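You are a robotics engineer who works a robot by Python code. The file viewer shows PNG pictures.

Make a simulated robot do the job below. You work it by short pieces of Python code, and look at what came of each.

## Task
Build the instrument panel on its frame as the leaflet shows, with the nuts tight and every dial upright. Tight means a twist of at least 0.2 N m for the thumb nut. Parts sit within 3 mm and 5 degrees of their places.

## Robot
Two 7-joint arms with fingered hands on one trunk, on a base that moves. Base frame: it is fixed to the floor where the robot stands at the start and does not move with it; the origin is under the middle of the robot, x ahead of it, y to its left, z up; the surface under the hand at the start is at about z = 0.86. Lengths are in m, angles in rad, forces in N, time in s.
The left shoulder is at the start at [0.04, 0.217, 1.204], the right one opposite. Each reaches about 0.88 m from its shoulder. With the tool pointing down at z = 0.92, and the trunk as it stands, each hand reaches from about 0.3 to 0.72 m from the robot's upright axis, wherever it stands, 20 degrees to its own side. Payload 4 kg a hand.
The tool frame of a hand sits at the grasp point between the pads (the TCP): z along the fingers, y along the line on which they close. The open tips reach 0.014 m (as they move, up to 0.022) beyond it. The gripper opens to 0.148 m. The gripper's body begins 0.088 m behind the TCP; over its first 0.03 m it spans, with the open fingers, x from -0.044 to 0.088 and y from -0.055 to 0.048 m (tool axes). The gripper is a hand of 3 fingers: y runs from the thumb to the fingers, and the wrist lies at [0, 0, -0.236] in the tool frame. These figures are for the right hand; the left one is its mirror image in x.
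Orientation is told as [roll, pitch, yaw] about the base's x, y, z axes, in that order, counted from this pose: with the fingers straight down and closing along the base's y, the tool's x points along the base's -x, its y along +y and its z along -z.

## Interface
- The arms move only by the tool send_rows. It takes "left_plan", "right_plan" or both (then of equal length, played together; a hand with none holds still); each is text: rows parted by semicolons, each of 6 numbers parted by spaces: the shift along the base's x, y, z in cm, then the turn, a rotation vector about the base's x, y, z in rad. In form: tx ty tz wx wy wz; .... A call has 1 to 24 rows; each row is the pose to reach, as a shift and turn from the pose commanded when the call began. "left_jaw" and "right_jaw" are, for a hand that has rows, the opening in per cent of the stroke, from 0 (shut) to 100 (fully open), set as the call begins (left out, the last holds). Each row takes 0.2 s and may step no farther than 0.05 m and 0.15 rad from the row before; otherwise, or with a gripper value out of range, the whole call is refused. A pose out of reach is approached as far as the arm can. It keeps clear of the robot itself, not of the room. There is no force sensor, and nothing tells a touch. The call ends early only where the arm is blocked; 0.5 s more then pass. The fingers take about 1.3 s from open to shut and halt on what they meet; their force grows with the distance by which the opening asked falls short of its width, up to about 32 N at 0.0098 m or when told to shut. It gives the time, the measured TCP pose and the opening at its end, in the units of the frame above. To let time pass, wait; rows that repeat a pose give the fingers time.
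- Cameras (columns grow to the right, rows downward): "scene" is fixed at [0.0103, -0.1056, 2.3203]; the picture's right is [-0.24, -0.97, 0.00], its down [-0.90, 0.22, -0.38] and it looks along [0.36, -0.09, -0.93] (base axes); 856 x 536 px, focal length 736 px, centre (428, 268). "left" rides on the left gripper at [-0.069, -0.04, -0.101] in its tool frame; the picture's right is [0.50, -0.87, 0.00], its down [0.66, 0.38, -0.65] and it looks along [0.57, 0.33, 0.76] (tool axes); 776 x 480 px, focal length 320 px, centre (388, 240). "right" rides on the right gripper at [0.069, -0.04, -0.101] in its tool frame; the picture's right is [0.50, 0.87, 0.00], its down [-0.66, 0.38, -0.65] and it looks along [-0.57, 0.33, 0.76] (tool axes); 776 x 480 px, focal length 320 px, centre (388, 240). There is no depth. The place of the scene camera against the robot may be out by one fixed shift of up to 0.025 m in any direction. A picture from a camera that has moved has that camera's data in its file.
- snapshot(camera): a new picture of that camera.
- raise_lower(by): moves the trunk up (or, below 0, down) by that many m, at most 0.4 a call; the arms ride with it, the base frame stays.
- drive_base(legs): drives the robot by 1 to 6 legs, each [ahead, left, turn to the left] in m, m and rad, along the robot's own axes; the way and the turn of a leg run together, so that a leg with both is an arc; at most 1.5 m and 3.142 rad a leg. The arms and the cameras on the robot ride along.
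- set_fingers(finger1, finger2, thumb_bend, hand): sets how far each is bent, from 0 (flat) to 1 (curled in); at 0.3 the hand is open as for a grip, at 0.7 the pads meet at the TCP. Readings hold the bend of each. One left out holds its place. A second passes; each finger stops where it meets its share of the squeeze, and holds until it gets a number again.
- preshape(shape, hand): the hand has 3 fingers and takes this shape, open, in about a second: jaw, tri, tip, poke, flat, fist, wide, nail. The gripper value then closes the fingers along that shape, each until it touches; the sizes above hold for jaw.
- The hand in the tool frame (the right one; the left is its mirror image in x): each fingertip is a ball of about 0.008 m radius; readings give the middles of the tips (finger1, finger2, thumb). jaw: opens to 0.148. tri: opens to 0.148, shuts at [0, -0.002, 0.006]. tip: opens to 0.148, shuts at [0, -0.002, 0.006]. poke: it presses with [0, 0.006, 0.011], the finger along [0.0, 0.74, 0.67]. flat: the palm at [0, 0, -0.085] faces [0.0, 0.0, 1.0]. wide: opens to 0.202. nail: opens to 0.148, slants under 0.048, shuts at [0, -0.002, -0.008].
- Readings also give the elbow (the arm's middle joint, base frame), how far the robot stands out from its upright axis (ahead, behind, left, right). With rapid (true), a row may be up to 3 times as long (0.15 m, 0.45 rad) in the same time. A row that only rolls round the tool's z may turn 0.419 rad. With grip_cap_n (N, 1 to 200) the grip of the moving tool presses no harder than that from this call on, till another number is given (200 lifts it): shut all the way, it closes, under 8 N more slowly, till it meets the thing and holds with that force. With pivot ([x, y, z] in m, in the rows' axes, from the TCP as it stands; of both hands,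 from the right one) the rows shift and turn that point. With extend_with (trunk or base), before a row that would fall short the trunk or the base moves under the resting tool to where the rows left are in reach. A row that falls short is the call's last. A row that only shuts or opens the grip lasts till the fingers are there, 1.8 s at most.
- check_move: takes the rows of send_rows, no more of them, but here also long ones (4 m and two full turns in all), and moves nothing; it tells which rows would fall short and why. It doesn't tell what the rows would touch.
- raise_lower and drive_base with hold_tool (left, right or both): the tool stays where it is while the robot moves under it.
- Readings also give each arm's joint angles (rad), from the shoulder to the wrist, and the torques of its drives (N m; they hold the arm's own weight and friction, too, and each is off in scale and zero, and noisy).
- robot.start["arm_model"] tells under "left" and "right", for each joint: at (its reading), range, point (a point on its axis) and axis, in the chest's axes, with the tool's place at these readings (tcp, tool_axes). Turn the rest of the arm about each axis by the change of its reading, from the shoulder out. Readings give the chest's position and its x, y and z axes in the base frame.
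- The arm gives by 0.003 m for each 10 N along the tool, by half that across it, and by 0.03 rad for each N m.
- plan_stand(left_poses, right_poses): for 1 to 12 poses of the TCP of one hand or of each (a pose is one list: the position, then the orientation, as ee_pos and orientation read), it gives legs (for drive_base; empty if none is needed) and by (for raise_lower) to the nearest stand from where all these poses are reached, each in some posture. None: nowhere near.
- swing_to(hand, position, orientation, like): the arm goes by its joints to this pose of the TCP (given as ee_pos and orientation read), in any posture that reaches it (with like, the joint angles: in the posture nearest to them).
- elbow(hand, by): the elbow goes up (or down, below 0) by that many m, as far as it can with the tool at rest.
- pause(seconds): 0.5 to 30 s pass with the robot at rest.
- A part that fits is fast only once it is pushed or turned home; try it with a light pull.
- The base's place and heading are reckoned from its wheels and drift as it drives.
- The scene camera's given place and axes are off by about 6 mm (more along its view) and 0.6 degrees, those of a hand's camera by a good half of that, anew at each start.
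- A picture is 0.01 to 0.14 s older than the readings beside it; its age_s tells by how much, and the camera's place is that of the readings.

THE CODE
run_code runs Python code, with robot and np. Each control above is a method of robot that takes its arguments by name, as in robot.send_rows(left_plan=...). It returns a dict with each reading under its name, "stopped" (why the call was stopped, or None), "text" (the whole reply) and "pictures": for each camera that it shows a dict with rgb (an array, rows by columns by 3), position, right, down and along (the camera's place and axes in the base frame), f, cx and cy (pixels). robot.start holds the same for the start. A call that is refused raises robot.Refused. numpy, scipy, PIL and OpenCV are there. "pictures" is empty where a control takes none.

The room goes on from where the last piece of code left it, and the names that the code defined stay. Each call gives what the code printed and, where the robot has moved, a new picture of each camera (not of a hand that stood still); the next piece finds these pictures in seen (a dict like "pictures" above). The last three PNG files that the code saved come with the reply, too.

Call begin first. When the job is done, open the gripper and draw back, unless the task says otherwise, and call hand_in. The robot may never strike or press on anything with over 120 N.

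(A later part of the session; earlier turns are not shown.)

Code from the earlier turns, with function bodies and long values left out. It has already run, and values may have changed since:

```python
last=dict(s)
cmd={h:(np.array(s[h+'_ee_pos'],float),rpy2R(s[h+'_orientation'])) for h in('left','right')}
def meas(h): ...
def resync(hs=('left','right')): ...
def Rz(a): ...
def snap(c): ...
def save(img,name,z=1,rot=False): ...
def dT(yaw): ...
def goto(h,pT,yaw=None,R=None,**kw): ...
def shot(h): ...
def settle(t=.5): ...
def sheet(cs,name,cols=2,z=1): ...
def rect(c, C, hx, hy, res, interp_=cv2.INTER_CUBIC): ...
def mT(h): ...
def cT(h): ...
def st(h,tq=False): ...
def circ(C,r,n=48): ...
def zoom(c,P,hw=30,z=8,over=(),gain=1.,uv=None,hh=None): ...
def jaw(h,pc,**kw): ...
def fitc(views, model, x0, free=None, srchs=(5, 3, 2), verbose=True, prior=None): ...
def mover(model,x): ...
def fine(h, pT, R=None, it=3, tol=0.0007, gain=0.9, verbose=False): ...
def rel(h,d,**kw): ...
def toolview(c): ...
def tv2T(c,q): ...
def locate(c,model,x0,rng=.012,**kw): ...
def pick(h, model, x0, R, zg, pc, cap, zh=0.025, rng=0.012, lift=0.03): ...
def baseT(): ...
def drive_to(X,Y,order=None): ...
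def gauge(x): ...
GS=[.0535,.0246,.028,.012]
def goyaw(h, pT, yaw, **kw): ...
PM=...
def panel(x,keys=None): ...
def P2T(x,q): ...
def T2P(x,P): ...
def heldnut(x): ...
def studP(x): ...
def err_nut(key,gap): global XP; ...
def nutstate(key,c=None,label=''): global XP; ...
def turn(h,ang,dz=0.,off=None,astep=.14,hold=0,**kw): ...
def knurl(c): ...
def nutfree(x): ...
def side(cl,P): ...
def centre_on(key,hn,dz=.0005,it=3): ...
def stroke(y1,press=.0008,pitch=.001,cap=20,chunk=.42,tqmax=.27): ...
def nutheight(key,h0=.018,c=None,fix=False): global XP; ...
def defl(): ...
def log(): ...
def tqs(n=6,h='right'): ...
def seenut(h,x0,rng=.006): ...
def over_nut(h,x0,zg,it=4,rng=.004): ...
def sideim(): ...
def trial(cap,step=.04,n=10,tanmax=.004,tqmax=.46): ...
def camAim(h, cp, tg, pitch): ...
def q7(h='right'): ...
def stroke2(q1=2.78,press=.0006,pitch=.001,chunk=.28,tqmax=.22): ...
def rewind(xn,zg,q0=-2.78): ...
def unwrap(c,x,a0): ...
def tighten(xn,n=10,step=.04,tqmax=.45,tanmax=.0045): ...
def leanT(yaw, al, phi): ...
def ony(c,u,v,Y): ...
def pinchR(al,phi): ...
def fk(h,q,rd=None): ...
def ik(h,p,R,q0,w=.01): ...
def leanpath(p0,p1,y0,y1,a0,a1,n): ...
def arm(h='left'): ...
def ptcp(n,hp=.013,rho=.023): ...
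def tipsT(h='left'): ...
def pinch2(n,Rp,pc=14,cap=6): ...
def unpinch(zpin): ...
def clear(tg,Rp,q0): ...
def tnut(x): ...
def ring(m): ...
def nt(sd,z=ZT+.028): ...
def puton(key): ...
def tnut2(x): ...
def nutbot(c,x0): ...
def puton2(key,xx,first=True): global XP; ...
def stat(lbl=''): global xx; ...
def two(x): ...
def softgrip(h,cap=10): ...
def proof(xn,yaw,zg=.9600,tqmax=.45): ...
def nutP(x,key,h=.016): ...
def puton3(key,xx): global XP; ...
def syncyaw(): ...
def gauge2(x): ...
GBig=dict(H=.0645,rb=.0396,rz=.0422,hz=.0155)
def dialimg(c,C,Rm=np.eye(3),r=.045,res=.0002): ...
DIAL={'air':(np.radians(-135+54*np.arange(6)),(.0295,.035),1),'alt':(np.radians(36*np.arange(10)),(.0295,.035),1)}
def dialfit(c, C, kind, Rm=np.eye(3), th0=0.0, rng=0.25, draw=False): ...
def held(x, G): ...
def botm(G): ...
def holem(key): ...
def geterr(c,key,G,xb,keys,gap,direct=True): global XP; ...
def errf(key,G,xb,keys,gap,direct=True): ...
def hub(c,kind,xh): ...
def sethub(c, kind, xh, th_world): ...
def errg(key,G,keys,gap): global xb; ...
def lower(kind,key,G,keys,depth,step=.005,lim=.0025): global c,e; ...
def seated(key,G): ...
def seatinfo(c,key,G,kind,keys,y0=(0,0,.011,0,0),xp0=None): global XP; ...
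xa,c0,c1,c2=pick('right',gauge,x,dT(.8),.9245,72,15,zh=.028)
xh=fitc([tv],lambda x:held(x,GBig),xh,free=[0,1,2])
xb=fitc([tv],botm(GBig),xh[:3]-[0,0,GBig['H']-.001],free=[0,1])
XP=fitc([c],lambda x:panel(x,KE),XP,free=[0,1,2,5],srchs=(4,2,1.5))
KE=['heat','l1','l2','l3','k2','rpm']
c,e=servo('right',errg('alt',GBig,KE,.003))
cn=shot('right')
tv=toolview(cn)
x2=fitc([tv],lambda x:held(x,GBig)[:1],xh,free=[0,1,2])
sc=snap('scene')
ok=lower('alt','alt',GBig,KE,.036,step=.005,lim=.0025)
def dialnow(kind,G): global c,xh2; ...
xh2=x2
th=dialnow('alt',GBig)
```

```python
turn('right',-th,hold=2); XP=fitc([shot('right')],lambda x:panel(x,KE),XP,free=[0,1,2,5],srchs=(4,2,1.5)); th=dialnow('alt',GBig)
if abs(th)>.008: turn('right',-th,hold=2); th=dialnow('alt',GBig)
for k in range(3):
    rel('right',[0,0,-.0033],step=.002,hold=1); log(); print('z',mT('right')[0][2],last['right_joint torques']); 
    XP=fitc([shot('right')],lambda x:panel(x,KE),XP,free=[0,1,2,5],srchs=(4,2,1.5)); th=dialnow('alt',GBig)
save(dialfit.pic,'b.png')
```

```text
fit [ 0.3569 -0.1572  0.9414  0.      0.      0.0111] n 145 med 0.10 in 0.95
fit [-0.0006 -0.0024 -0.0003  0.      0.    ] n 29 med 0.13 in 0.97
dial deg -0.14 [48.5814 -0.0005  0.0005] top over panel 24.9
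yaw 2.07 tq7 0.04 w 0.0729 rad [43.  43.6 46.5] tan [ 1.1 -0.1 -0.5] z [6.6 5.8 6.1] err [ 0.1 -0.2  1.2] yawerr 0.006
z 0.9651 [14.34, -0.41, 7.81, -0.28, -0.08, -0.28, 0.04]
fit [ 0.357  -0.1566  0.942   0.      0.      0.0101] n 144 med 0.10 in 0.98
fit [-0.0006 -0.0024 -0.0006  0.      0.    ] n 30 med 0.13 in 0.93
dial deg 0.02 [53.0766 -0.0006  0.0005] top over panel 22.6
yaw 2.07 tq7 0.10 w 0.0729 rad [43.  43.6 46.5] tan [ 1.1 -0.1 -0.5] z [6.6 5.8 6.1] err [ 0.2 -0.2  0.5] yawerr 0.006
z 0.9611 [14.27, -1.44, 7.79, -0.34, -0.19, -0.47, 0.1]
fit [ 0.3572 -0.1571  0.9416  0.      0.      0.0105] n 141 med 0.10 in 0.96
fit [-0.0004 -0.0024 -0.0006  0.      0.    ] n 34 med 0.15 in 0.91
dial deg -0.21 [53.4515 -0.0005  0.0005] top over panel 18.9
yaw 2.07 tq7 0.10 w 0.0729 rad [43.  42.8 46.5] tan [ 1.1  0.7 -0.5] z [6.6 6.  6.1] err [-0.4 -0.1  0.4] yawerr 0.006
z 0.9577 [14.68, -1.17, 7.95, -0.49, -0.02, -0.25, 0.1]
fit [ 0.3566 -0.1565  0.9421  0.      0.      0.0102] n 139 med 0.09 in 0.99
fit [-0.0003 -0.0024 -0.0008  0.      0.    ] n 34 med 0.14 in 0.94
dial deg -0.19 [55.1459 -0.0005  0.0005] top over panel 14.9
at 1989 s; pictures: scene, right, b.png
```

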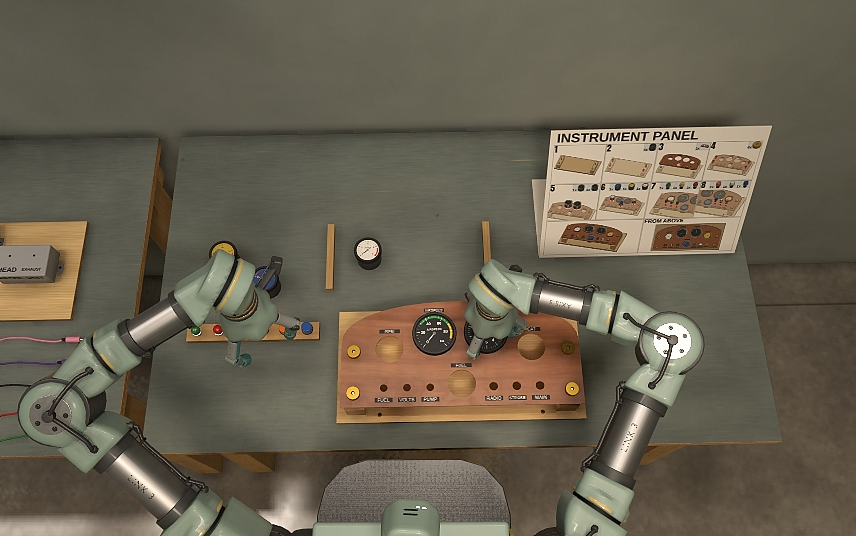

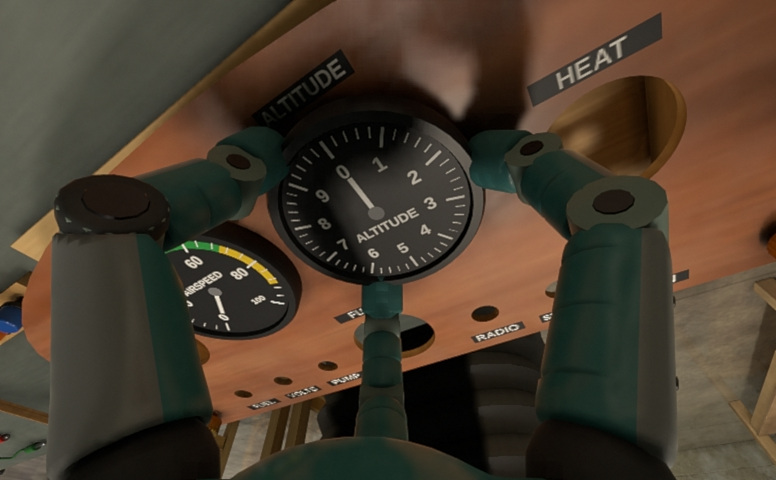

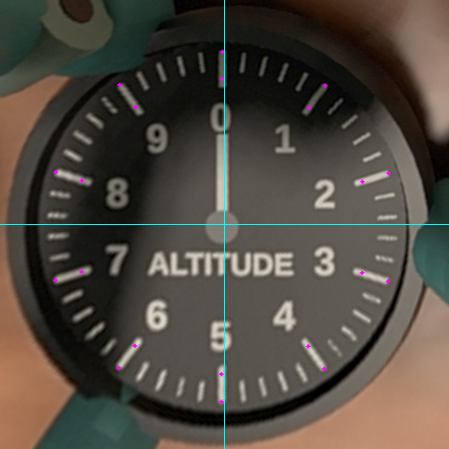

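```python
for k in range(2):
    rel('right',[0,0,-.0014],step=.002,hold=1); log(); print('z',mT('right')[0][2],last['right_joint torques']); 
    XP=fitc([shot('right')],lambda x:panel(x,KE),XP,free=[0,1,2,5],srchs=(4,2,1.5)); th=dialnow('alt',GBig)
jaw('right',60); settle(); rel('right',[0,0,.022],step=.01,jaw=66,hold=1)
c=shot('right'); y,t,th=seatinfo(c,'alt',GBig,'alt',['heat','l1','l2','l3','k1','k2','fuel'])
sheet([zoom(c,t,130,3,mover(seated('alt',GBig),y),gain=1.5),dialfit.pic],'a.png')
```

```text
yaw 2.07 tq7 -0.02 w 0.0729 rad [43.9 43.4 46.5] tan [-0.1 -1.2 -0.5] z [5.7 5.4 6.1] err [-0.1  0.5  1.4] yawerr 0.006
z 0.9573 [13.68, -1.38, 6.94, -0.1, -0.01, -0.32, -0.02]
fit [ 0.3566 -0.1565  0.942   0.      0.      0.011 ] n 139 med 0.11 in 0.97
fit [-0.0003 -0.0017 -0.0031  0.      0.    ] n 35 med 0.16 in 0.89
dial deg 1.36 [50.6608  0.      0.0003] top over panel 12.2
yaw 2.07 tq7 -0.04 w 0.0735 rad [43.6 43.7 46.5] tan [ 1.6 -0.9 -0.5] z [4.2 5.9 6.1] err [0.6 0.2 2.5] yawerr 0.004
z 0.957 [12.44, -1.67, 6.21, -0.38, -0.04, -0.52, -0.04]
fit [ 0.3585 -0.1565  0.9419  0.      0.      0.0089] n 139 med 0.10 in 0.98
fit [-0.0007 -0.0021 -0.0039  0.      0.    ] n 35 med 0.15 in 0.94
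dial deg 1.65 [50.1991 -0.0004  0.0003] top over panel 11.1
fit [ 0.3572 -0.1574  0.9412  0.      0.      0.0099] n 190 med 0.10 in 0.98
fit [ 0.0004 -0.0007  0.0112  0.      0.    ] n 54 med 0.23 in 0.87
dial deg 1.63 [55.3425 -0.0002  0.0003] top [ 0.4728 -0.207   0.9524]
at 1993 s; pictures: scene, right, a.png
```

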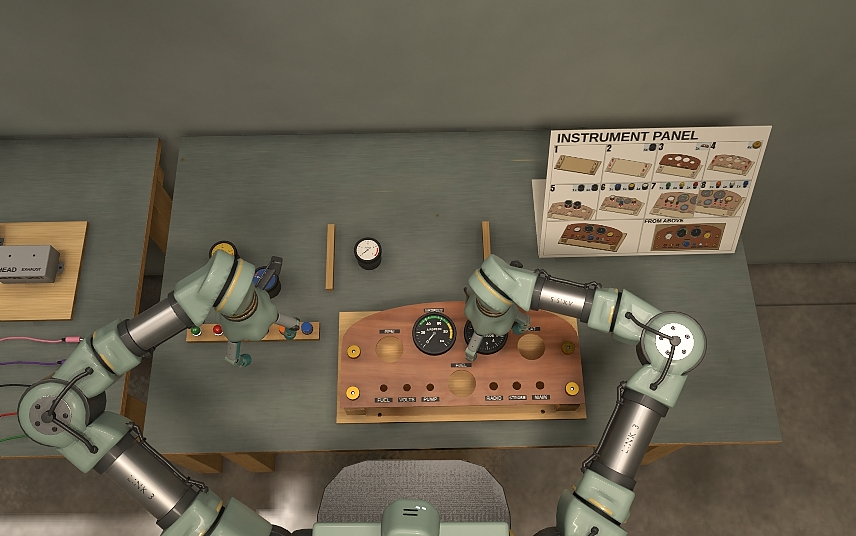

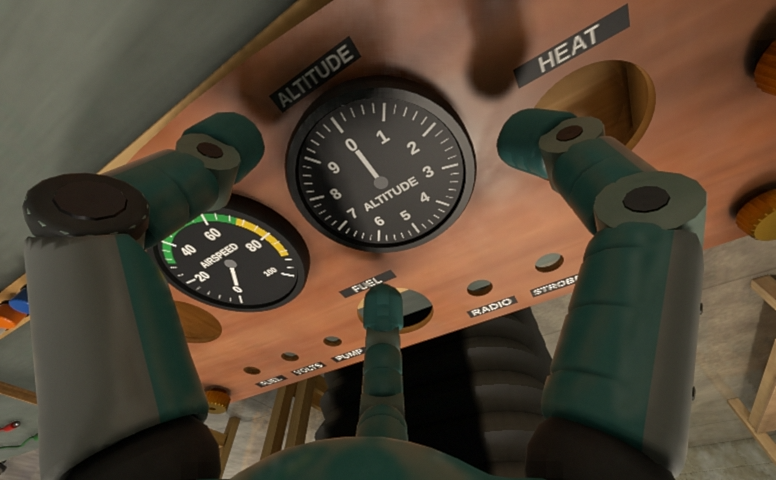

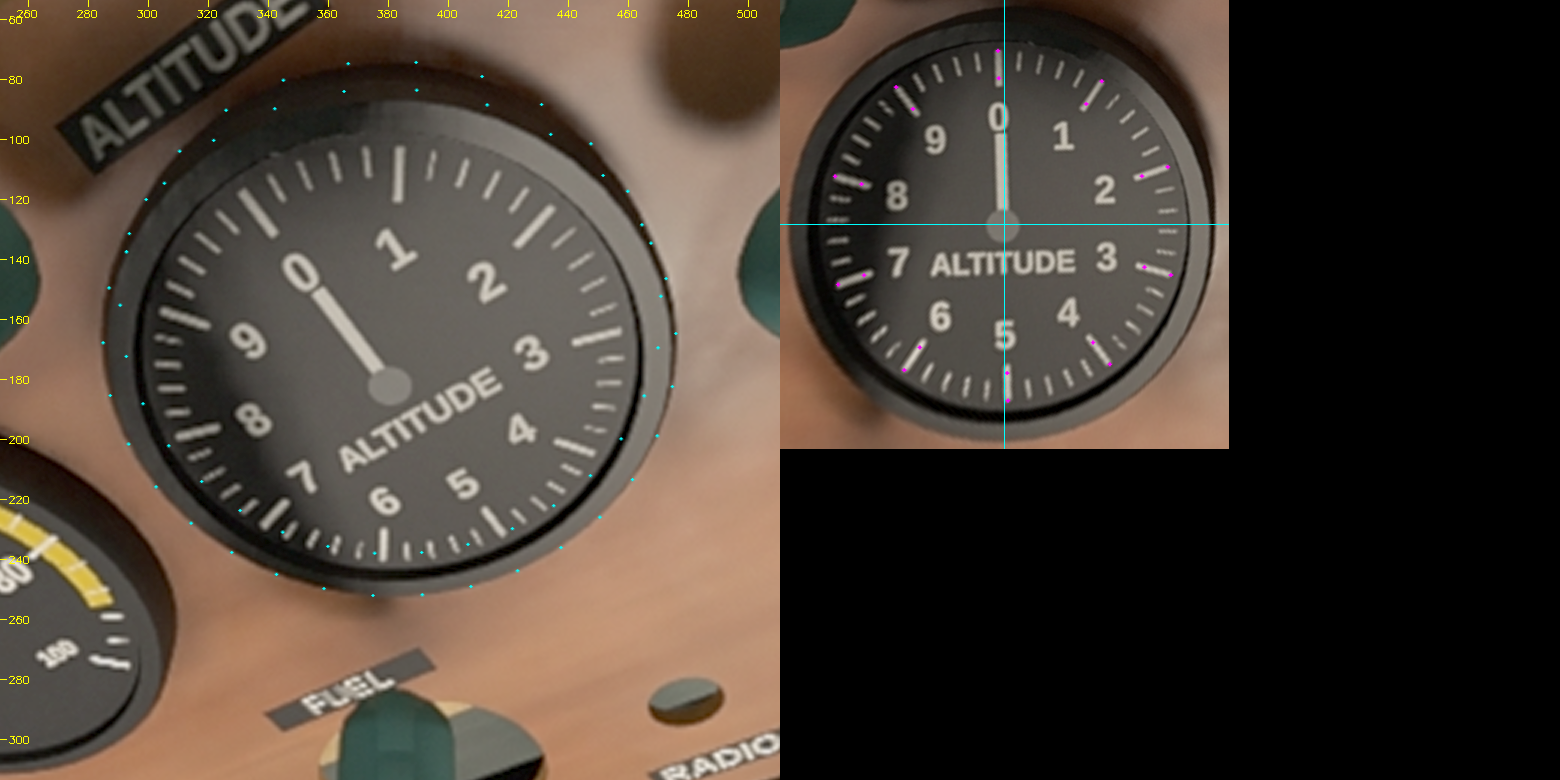

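```python
def pulltest(key,G,kind,keys,t,zg=.9572,cap=10,n=2,pc=66,dz=.0015):
    global c,y,th
    tg=np.array([t[0],t[1],zg]); rel('right',tg-mT('right')[0]+[0,0,.003],step=.008,hold=1); print(fine('right',tg,it=3,tol=.0007)*1e3)
    jaw('right',0,grip_cap_n=cap); settle(); log(); q0=np.array(last['right_joint torques'])
    c=shot('right'); y,t,th=seatinfo(c,key,G,kind,keys)
    for k in range(n):
        rel('right',[0,0,dz],hold=1); log(); print(np.round(np.array(last['right_joint torques'])-q0,2),mT('right')[0][2])
        c=shot('right'); y,t,th=seatinfo(c,key,G,kind,keys)
    rel('right',[0,0,-dz*n*.7],hold=1); jaw('right',pc,grip_cap_n=15); rel('right',[0,0,.025],step=.012,hold=1)
    c=shot('right'); return seatinfo(c,key,G,kind,keys)
y,t,th=pulltest('alt',GBig,'alt',['heat','l1','l2','l3','k1','k2'],t,n=3)
save(rect(c,[t[0]-.02,t[1]+.03,XP[2]],.11,.14,.00025)[0],'a.png')
```

```text
[-0.4138 -0.175   0.    ]
yaw 2.07 tq7 0.00 w 0.0801 rad [46.1 49.8 48. ] tan [ 0.3 -0.4 -0.1] z [5.9 5.6 6. ] err [-0.5  1.2 -0.2] yawerr 0.005
fit [ 0.3568 -0.156   0.9415  0.      0.      0.0108] n 159 med 0.07 in 0.99
fit [ 0.0002 -0.0006  0.0109  0.      0.    ] n 51 med 0.21 in 0.80
dial deg 1.63 [56.5828 -0.0001  0.0002] top [ 0.4723 -0.2054  0.9523]
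yaw 2.07 tq7 0.02 w 0.0801 rad [46.1 49.8 48. ] tan [ 0.3 -0.4 -0.1] z [5.9 5.6 6. ] err [-0.4  1.2 -1.4] yawerr 0.003
[ 1.64 -0.85  0.93 -0.3  -0.04  0.01  0.02] 0.9575
fit [ 0.3569 -0.1558  0.9415  0.      0.      0.0087] n 160 med 0.07 in 0.99
fit [ 0.0002 -0.0006  0.0108  0.      0.    ] n 49 med 0.16 in 0.86
dial deg 1.62 [51.7547 -0.0001  0.0003] top [ 0.4722 -0.2054  0.9523]
yaw 2.07 tq7 0.02 w 0.0801 rad [46.1 49.8 48. ] tan [ 0.3 -0.4 -0.1] z [5.9 5.6 6. ] err [-0.4 -0.6 -2.5] yawerr 0.005
[ 2.74 -0.8   2.05 -0.55 -0.11 -0.07  0.02] 0.9579
fit [ 0.3567 -0.1578  0.9415  0.      0.      0.0106] n 160 med 0.07 in 0.99
fit [ 0.0003 -0.0006  0.0108  0.      0.    ] n 50 med 0.23 in 0.84
dial deg 1.62 [54.7502 -0.0001  0.0003] top [ 0.4722 -0.2072  0.9524]
yaw 2.07 tq7 -0.02 w 0.0771 rad [44.8 47.6 46.5] tan [-0.2 -0.2 -0.2] z [4.8 6.3 5.9] err [0.8 0.  0.2] yawerr 0.005
[ 0.56 -0.75  0.22 -0.5  -0.03  0.02 -0.02] 0.9621
fit [ 0.3576 -0.1578  0.9421  0.      0.      0.0106] n 161 med 0.08 in 0.99
fit [ 0.0008 -0.0017  0.0123  0.      0.    ] n 37 med 0.64 in 0.54
dial deg 1.59 [55.2195 -0.0015  0.0029] top [ 0.4737 -0.2082  0.9544]
fit [ 0.3565 -0.1573  0.9405  0.      0.      0.0108] n 169 med 0.09 in 1.00
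fit [ 0.0012 -0.0005  0.0111  0.      0.    ] n 54 med 0.22 in 0.83
dial deg 1.66 [54.9648 -0.0002  0.0003] top [ 0.4729 -0.2065  0.9516]
at 2002 s; pictures: scene, right, a.png
```

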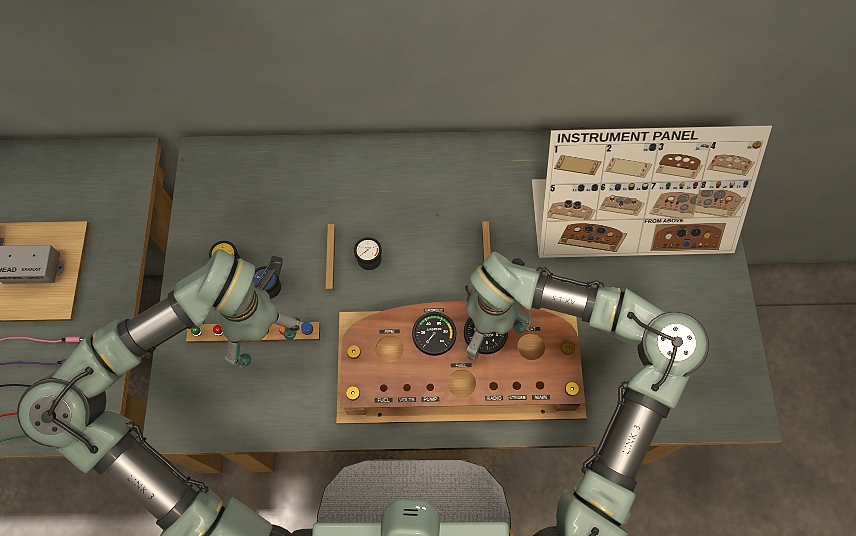

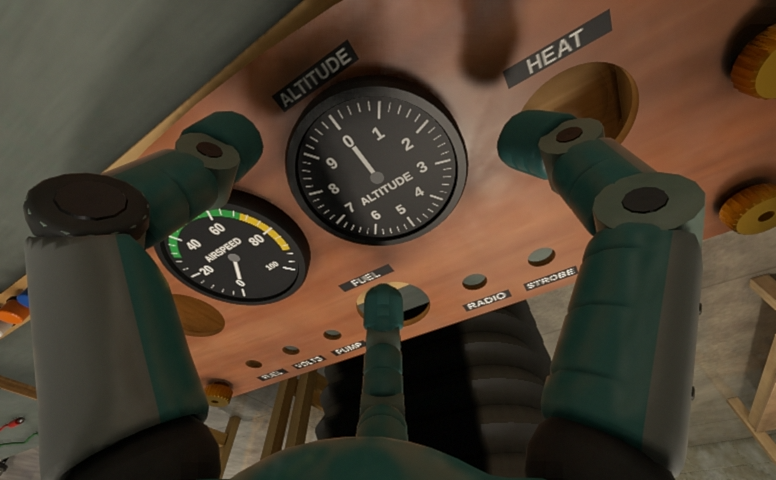

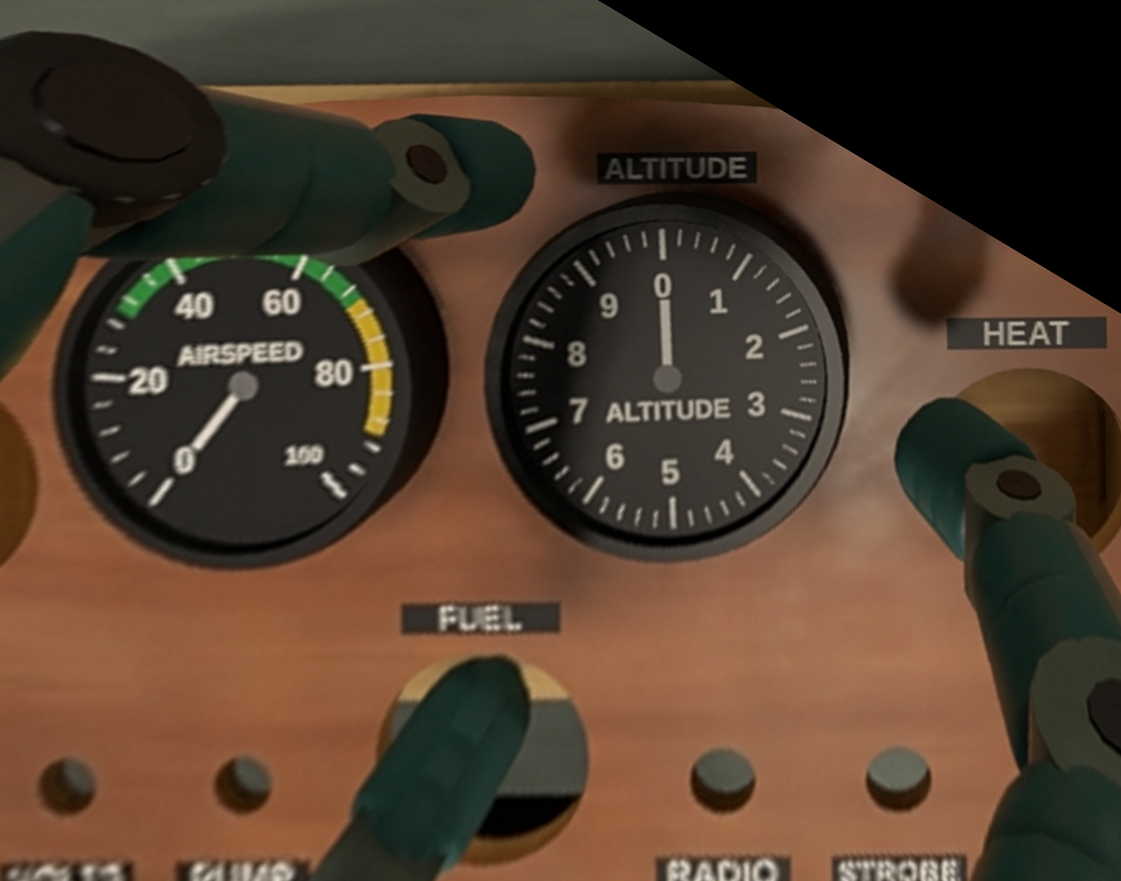

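```python
def press(t,pc,ezmax=.0045,step=.0015,nmax=10,keys=None,key=None,G=None,kind=None):
    # t: top centre; tips land on the top
    global c
    z0=t[2]+.014+.003
    jaw('right',pc); tg=np.array([t[0],t[1],z0]); rel('right',tg-mT('right')[0],step=.008,hold=1); print(fine('right',tg,it=2,tol=.0007)*1e3)
    q0=np.array(last['right_joint torques']); e0=(meas('right')[0]-cmd['right'][0])[2]
    for k in range(nmax):
        rel('right',[0,0,-step],hold=1,tol=.012); ez=(meas('right')[0]-cmd['right'][0])[2]; rad,tan,z=defl()
        print('z %.4f ez %.1f'%(mT('right')[0][2],ez*1e3),'dq',np.round(np.array(last['right_joint torques'])-q0,2)[:4],'rad',np.round(rad*1e3,1),'tipz',np.round(z*1e3,1))
        if ez>ezmax or z.mean()<.001: break
    c=shot('right'); cp=c
    rel('right',[0,0,z0+.012-cT('right')[2]],step=.008,hold=1); return cp
cp=press(t,42)
jaw('right',66); c=shot('right'); y,t,th=seatinfo(c,'alt',GBig,'alt',['heat','l1','l2','l3','k1','k2'])
save(cp['rgb'],'a.png',1.5)
```

```text
[ 0.1536  0.2693 -0.1803]
z 0.9680 ez 0.6 dq [-0.75  0.07 -0.35 -0.43] rad [39.3 39.  38.8] tipz [5.2 6.  6.2]
z 0.9677 ez 1.8 dq [-1.88  0.49 -1.52 -0.39] rad [39.3 39.  38.8] tipz [5.2 6.  6.2]
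z 0.9672 ez 2.8 dq [-3.29 -0.14 -3.14 -0.28] rad [39.3 39.  38.8] tipz [5.2 6.  6.2]
z 0.9672 ez 4.3 dq [-4.24  0.06 -3.23  0.04] rad [39.3 39.  38.8] tipz [5.2 6.  6.2]
z 0.9671 ez 5.7 dq [-4.49 -0.38 -4.   -0.04] rad [39.2 39.2 38.8] tipz [6.  6.1 6.2]
fit [ 0.3578 -0.1579  0.9412  0.      0.      0.0104] n 170 med 0.08 in 0.99
fit [ 0.0004 -0.0007  0.0111  0.      0.    ] n 53 med 0.24 in 0.81
dial deg 1.65 [54.9437 -0.0002  0.0003] top [ 0.4734 -0.2074  0.9523]
at 2011 s; pictures: scene, right, a.png
```

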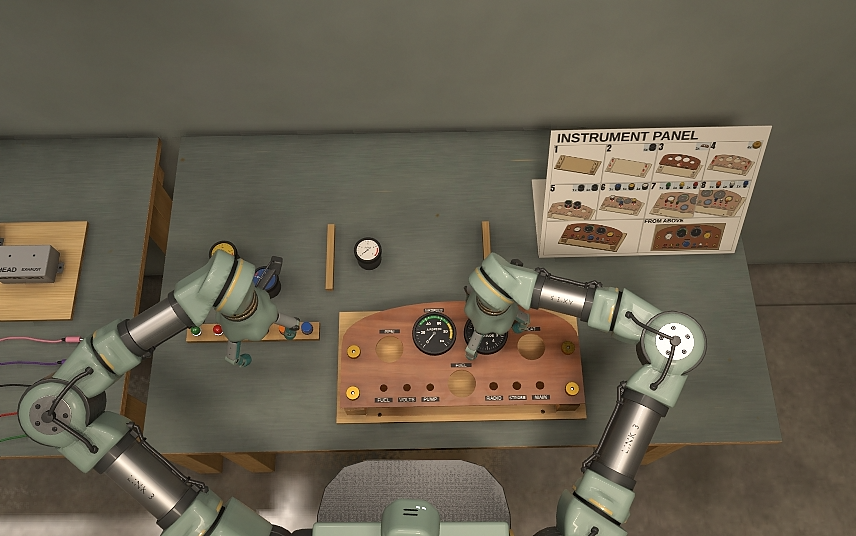

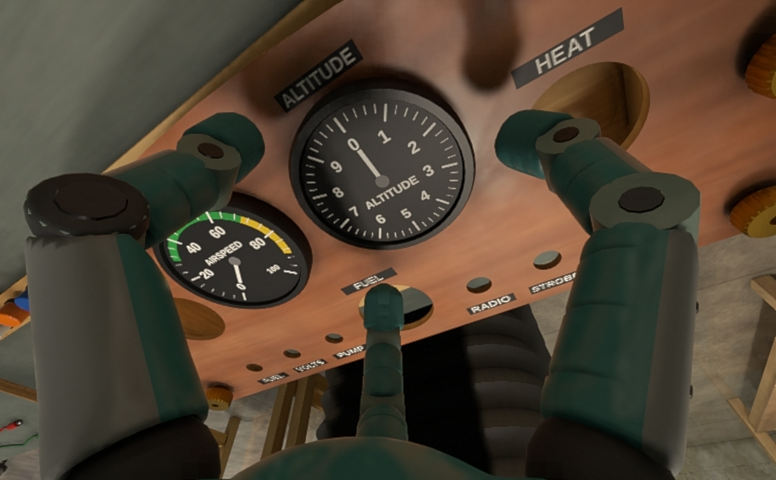

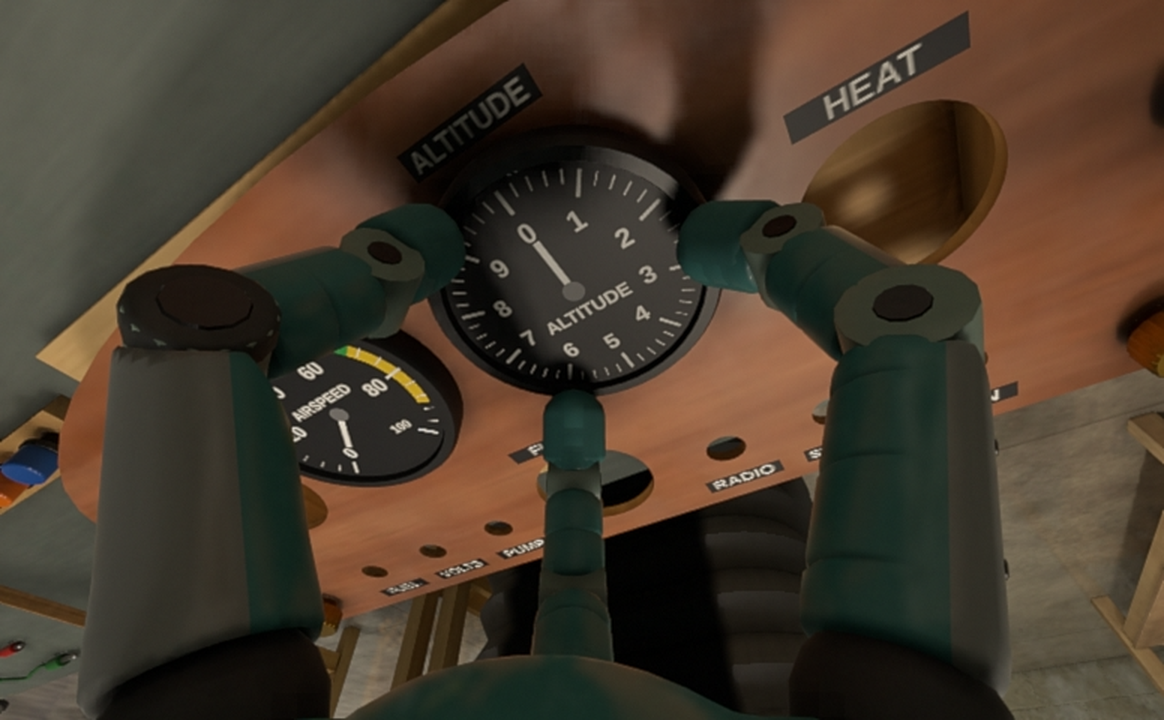

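```python
rel('right',[0,0,-.004],hold=1); q0=np.array(last['right_joint torques'])
for k in range(4):
    rel('right',[0,0,.0012],hold=1); print('free ez %.1f'%((meas('right')[0]-cmd['right'][0])[2]*1e3),np.round(np.array(last['right_joint torques'])-q0,2)[:4],mT('right')[0][2])
KA=['heat','l1','l2','l3','k1','k2']
tg=np.array([t[0],t[1],.9578]); rel('right',tg-mT('right')[0]+[0,0,.003],step=.008,hold=1); print(fine('right',tg,it=3,tol=.0007)*1e3)
jaw('right',0,grip_cap_n=10); settle(); log(); q0=np.array(last['right_joint torques'])
for k in range(4):
    rel('right',[0,0,.0012],hold=1); ez=(meas('right')[0]-cmd['right'][0])[2]; print('held ez %.1f'%(ez*1e3),np.round(np.array(last['right_joint torques'])-q0,2)[:4],mT('right')[0][2],last['right_width'])
    c=shot('right'); y,t_,th=seatinfo(c,'alt',GBig,'alt',KA)
    if y[2]>.0116 or last['right_width']<.0785: break
```

```text
free ez 0.0 [ 0.32  0.31  0.12 -0.24] 0.9778
free ez 0.5 [-0.05 -0.03  0.34 -0.05] 0.9795
free ez 0.2 [ 0.58  0.86  0.38 -0.05] 0.9804
free ez 0.5 [ 0.63  0.78  0.2  -0.29] 0.9819
[ 0.1169 -0.4161  1.    ]
yaw 2.07 tq7 0.03 w 0.0793 rad [47.5 50.  47. ] tan [0.1 0.2 0.1] z [5.9 6.3 6. ] err [ 0.4 -0.5 -0.1] yawerr 0.005
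held ez -0.9 [0.95 0.36 0.58 0.47] 0.9589 0.0794
fit [ 0.3571 -0.1578  0.9417  0.      0.      0.0097] n 162 med 0.09 in 0.98
fit [ 0.0003 -0.0005  0.0109  0.      0.    ] n 50 med 0.22 in 0.92
dial deg 1.67 [51.4072 -0.0002  0.0002] top [ 0.4726 -0.2072  0.9526]
held ez -0.9 [ 2.15 -0.14  1.21 -0.29] 0.9601 0.0794
fit [ 0.3573 -0.1561  0.9425  0.      0.      0.0105] n 161 med 0.08 in 0.98
fit [ 0.0002 -0.0006  0.0107  0.      0.    ] n 52 med 0.26 in 0.90
dial deg 1.63 [51.9366 -0.0002  0.0002] top [ 0.4728 -0.2055  0.9533]
held ez -1.7 [ 2.53 -0.54  2.2  -0.26] 0.9605 0.0794
fit [ 0.3574 -0.1561  0.9425  0.      0.      0.0109] n 161 med 0.09 in 0.99
fit [ 0.0002 -0.0006  0.0107  0.      0.    ] n 53 med 0.24 in 0.91
dial deg 1.63 [59.7641 -0.0001  0.0002] top [ 0.4728 -0.2055  0.9533]
held ez 3.5 [-0.75 -1.14 -0.48 -0.01] 0.9669 0.0676
fit [ 0.3568 -0.1568  0.9428  0.      0.      0.0107] n 161 med 0.09 in 0.97
fit [ 0.0001 -0.0007  0.0105  0.      0.    ] n 48 med 0.20 in 0.90
dial deg 1.58 [50.5522 -0.0001  0.0003] top [ 0.4722 -0.2063  0.9534]
at 2021 s; pictures: scene, right
```

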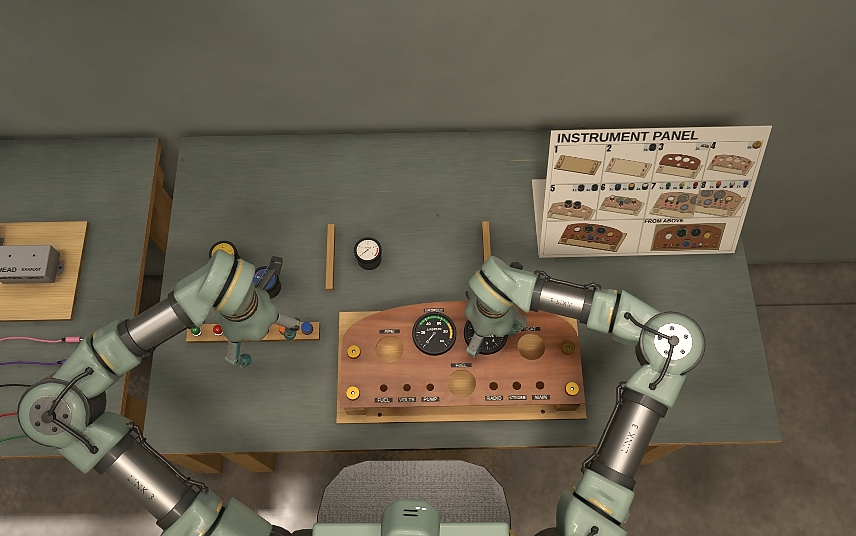

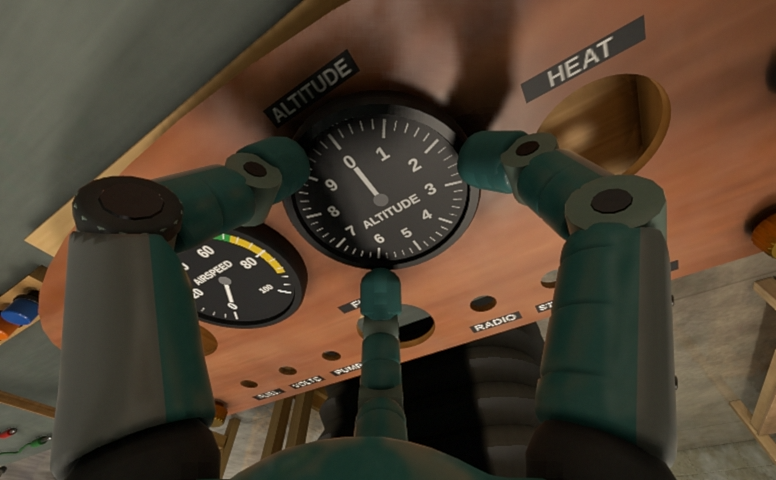

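```python
jaw('right',60,grip_cap_n=15); rel('right',[0,0,.03],step=.012,hold=1)
ta=P2T(XP,[*PM['air'][:2],.0108]); goto('right',[ta[0],ta[1],.992],jaw=66,step=.02,hold=1)
c=shot('right'); KB=['fuel','l1','l2','l3','k1','rpm']; y,t,th=seatinfo(c,'air',GBig,'air',KB)
cp=press(t,42)
jaw('right',66); c=shot('right'); y,t,th=seatinfo(c,'air',GBig,'air',KB)
rel('right',[0,0,.06],step=.02)
```

```text
fit [ 0.3577 -0.1557  0.9422  0.      0.      0.0088] n 119 med 0.13 in 0.97
fit [ 0.0004 -0.0005  0.0111  0.      0.    ] n 54 med 0.18 in 0.87
dial deg 1.81 [58.1914 -0.0002  0.0004] top [ 0.4724 -0.1052  0.9533]
[-0.2187 -0.3107 -1.5381]
z 0.9686 ez 0.3 dq [-0.17 -0.86 -0.48 -0.19] rad [38.1 39.5 38.7] tipz [5.8 5.8 6.6]
z 0.9684 ez 1.6 dq [-0.99 -0.89 -0.91 -0.34] rad [38.1 39.3 38.7] tipz [5.8 6.5 6.6]
z 0.9687 ez 3.4 dq [-2.11 -0.04 -1.71 -0.19] rad [38.9 38.3 38.7] tipz [6.  6.4 6.6]
z 0.9672 ez 3.4 dq [-3.02 -1.26 -2.86  0.01] rad [39.8 38.8 38.7] tipz [6.2 6.5 6.6]
z 0.9671 ez 4.8 dq [-3.9  -0.45 -3.51  0.45] rad [39.6 37.3 38.7] tipz [5.7 5.7 6.6]
fit [ 0.3584 -0.1563  0.9422  0.      0.      0.0094] n 119 med 0.18 in 0.97
fit [ 0.0003 -0.0004  0.0109  0.      0.    ] n 53 med 0.22 in 0.94
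dial deg 1.79 [69.5864 -0.0002  0.0002] top [ 0.4729 -0.1056  0.953 ]
at 2036 s; pictures: scene, right
```

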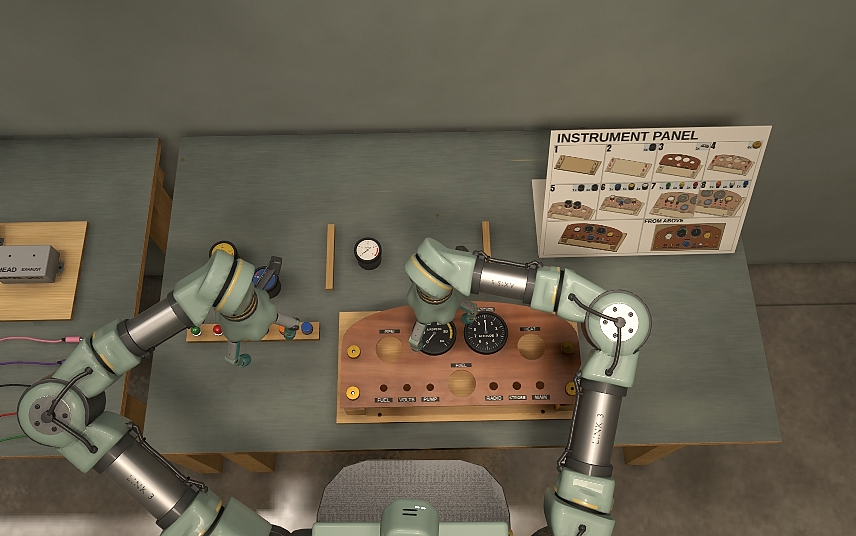

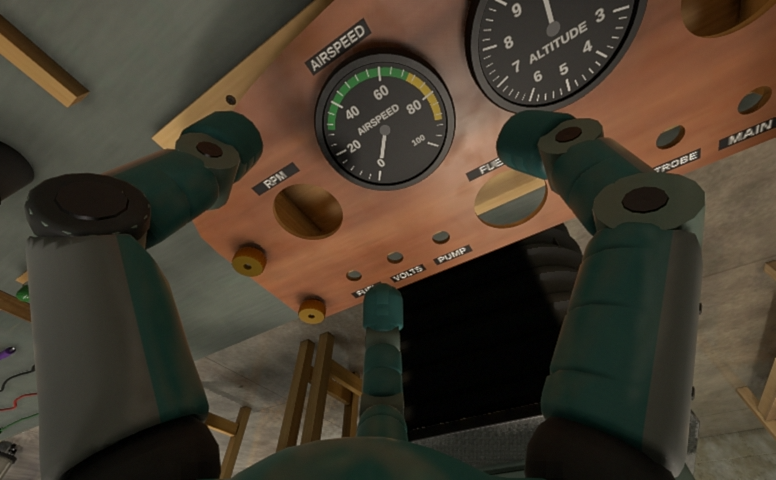

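```python
b=baseT(); goyaw('right',[b[0]+.48,b[1]-.13,1.05],1.58,jaw=56)
drive_to(0.005,.14); resync(); syncyaw()
goyaw('right',[.665,.03,.99],1.58,hold=1); st('right')
c=shot('right'); x=locate(c,gauge,np.r_[.67,.03,.861,GS],.02)
x=fitc([c],gauge,x,free=[0,1]); 
im=dialimg(c,[x[0],x[1],.861+.0535-.002],r=.03,res=.0001)
sheet([zoom(c,x[:3]+[0,0,.03],75,4,mover(gauge,x),gain=1.5),im],'a.png')
```

```text
base [0.0349, 0.1413, -0.234] T [0.0022 0.1455] -0.4072124060612635
right T [0.6663 0.0312 0.9939] yaw 1.581 err mm [1.3 1.2 3.9] mrad [-1. -0.  1.] w 0.0826 q [1.773, 0.089, -1.881, 0.627, -1.829, 1.899, -0.122]
fit [0.6675 0.0331 0.861  0.0535 0.0246 0.028  0.012 ] n 70 med 0.29 in 0.87
fit [0.6675 0.0331 0.861  0.0535 0.0246 0.028  0.012 ] n 70 med 0.30 in 0.87
at 2043 s; pictures: scene, right, left, a.png
```

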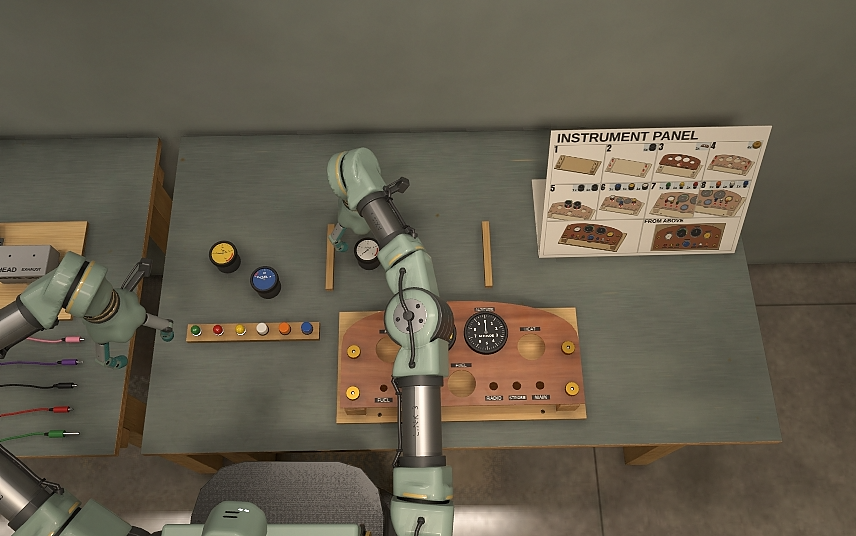

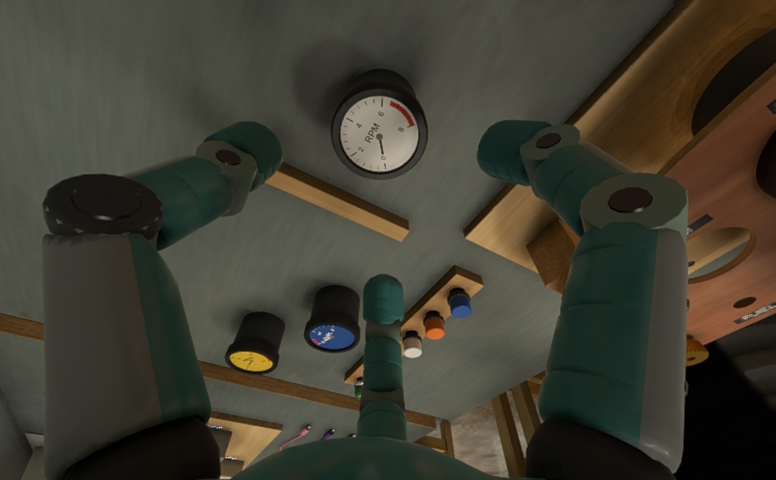

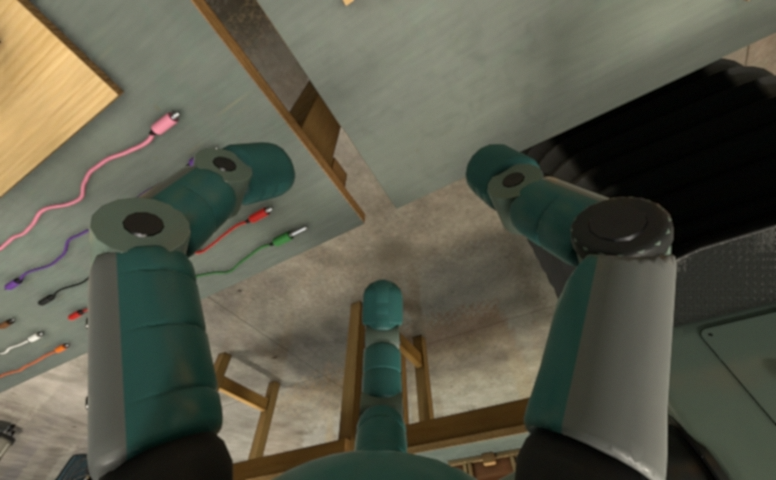

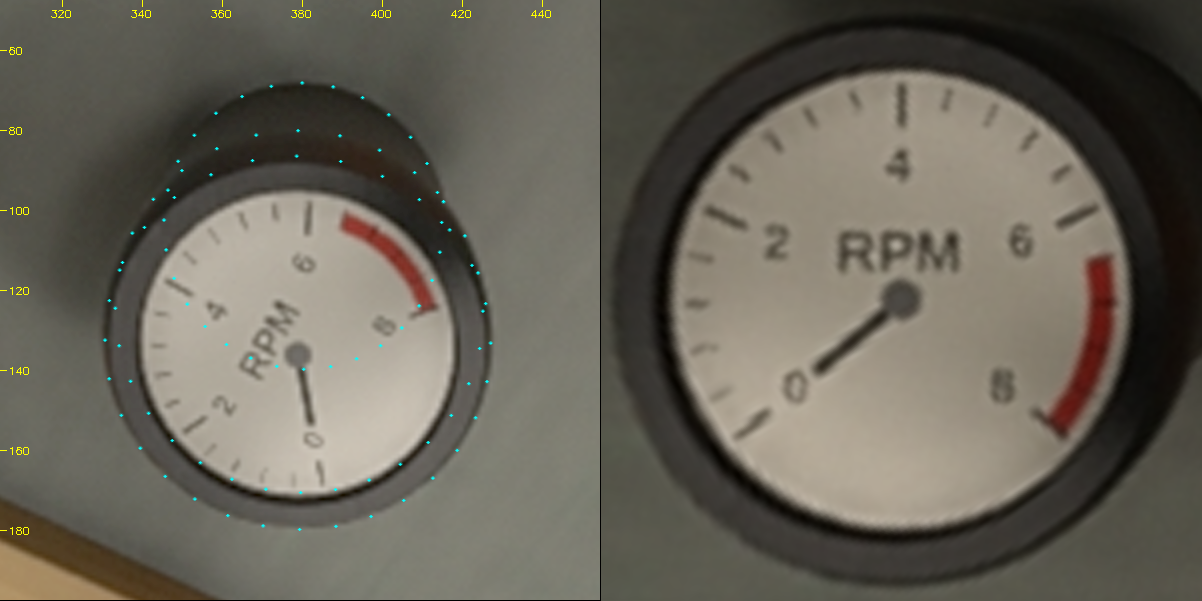

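```python
DIAL['rpm']=(np.radians([-130.,-65,0,65,130]),(.0178,.021),-1)
th=dialfit(c,[x[0],x[1],.861+.0535-.002],'rpm'); print(np.degrees(th),dialfit.info)
xa,c0,c1,c2=pick('right',gauge,x,dT(1.58),.9162,52,15,zh=.026)
GSm=dict(H=.0535,rb=.0250,rz=.028)
xh=fitc([toolview(c2)],lambda x:held(x,GSm),[0,0,-.002,0,0],free=[0,1,2]); print(defl())
tv=toolview(c2); save(zoom(tv,xh[:3]-[0,0,.02],100,5,mover(lambda x:held(x,GSm),xh),gain=1.6),'a.png')
```

```text
0.1984556567495829 (np.float64(33.64308635135981), np.float64(0.0001541692134209901), np.float64(-6.639977735854553e-05))
fit [0.6675 0.0331 0.861  0.0535 0.0246 0.028  0.012 ] n 71 med 0.31 in 0.87
fit [0.667  0.0336 0.861  0.0535 0.0246 0.028  0.012 ] n 71 med 0.40 in 0.63
fine [ 1.4272  0.7617 -0.6   ]
right w 0.0527 bend [0.56, 0.56, 0.56] tips [[0.0301, 0.0176, 0.0062], [-0.0284, 0.0173, 0.0059], [-0.0001, -0.0327, 0.0044]]
right w 0.0527 bend [0.56, 0.56, 0.56] tips [[0.0301, 0.0176, 0.0062], [-0.0284, 0.0173, 0.0059], [-0.0001, -0.0327, 0.0044]]
fit [-0.0002  0.0007 -0.004   0.      0.    ] n 58 med 0.33 in 0.72
(array([0.0349, 0.0332, 0.0327]), array([ 0.0002, -0.0008, -0.0001]), array([0.0062, 0.0059, 0.0044]))
at 2053 s; pictures: scene, right, pick.png, a.png
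```

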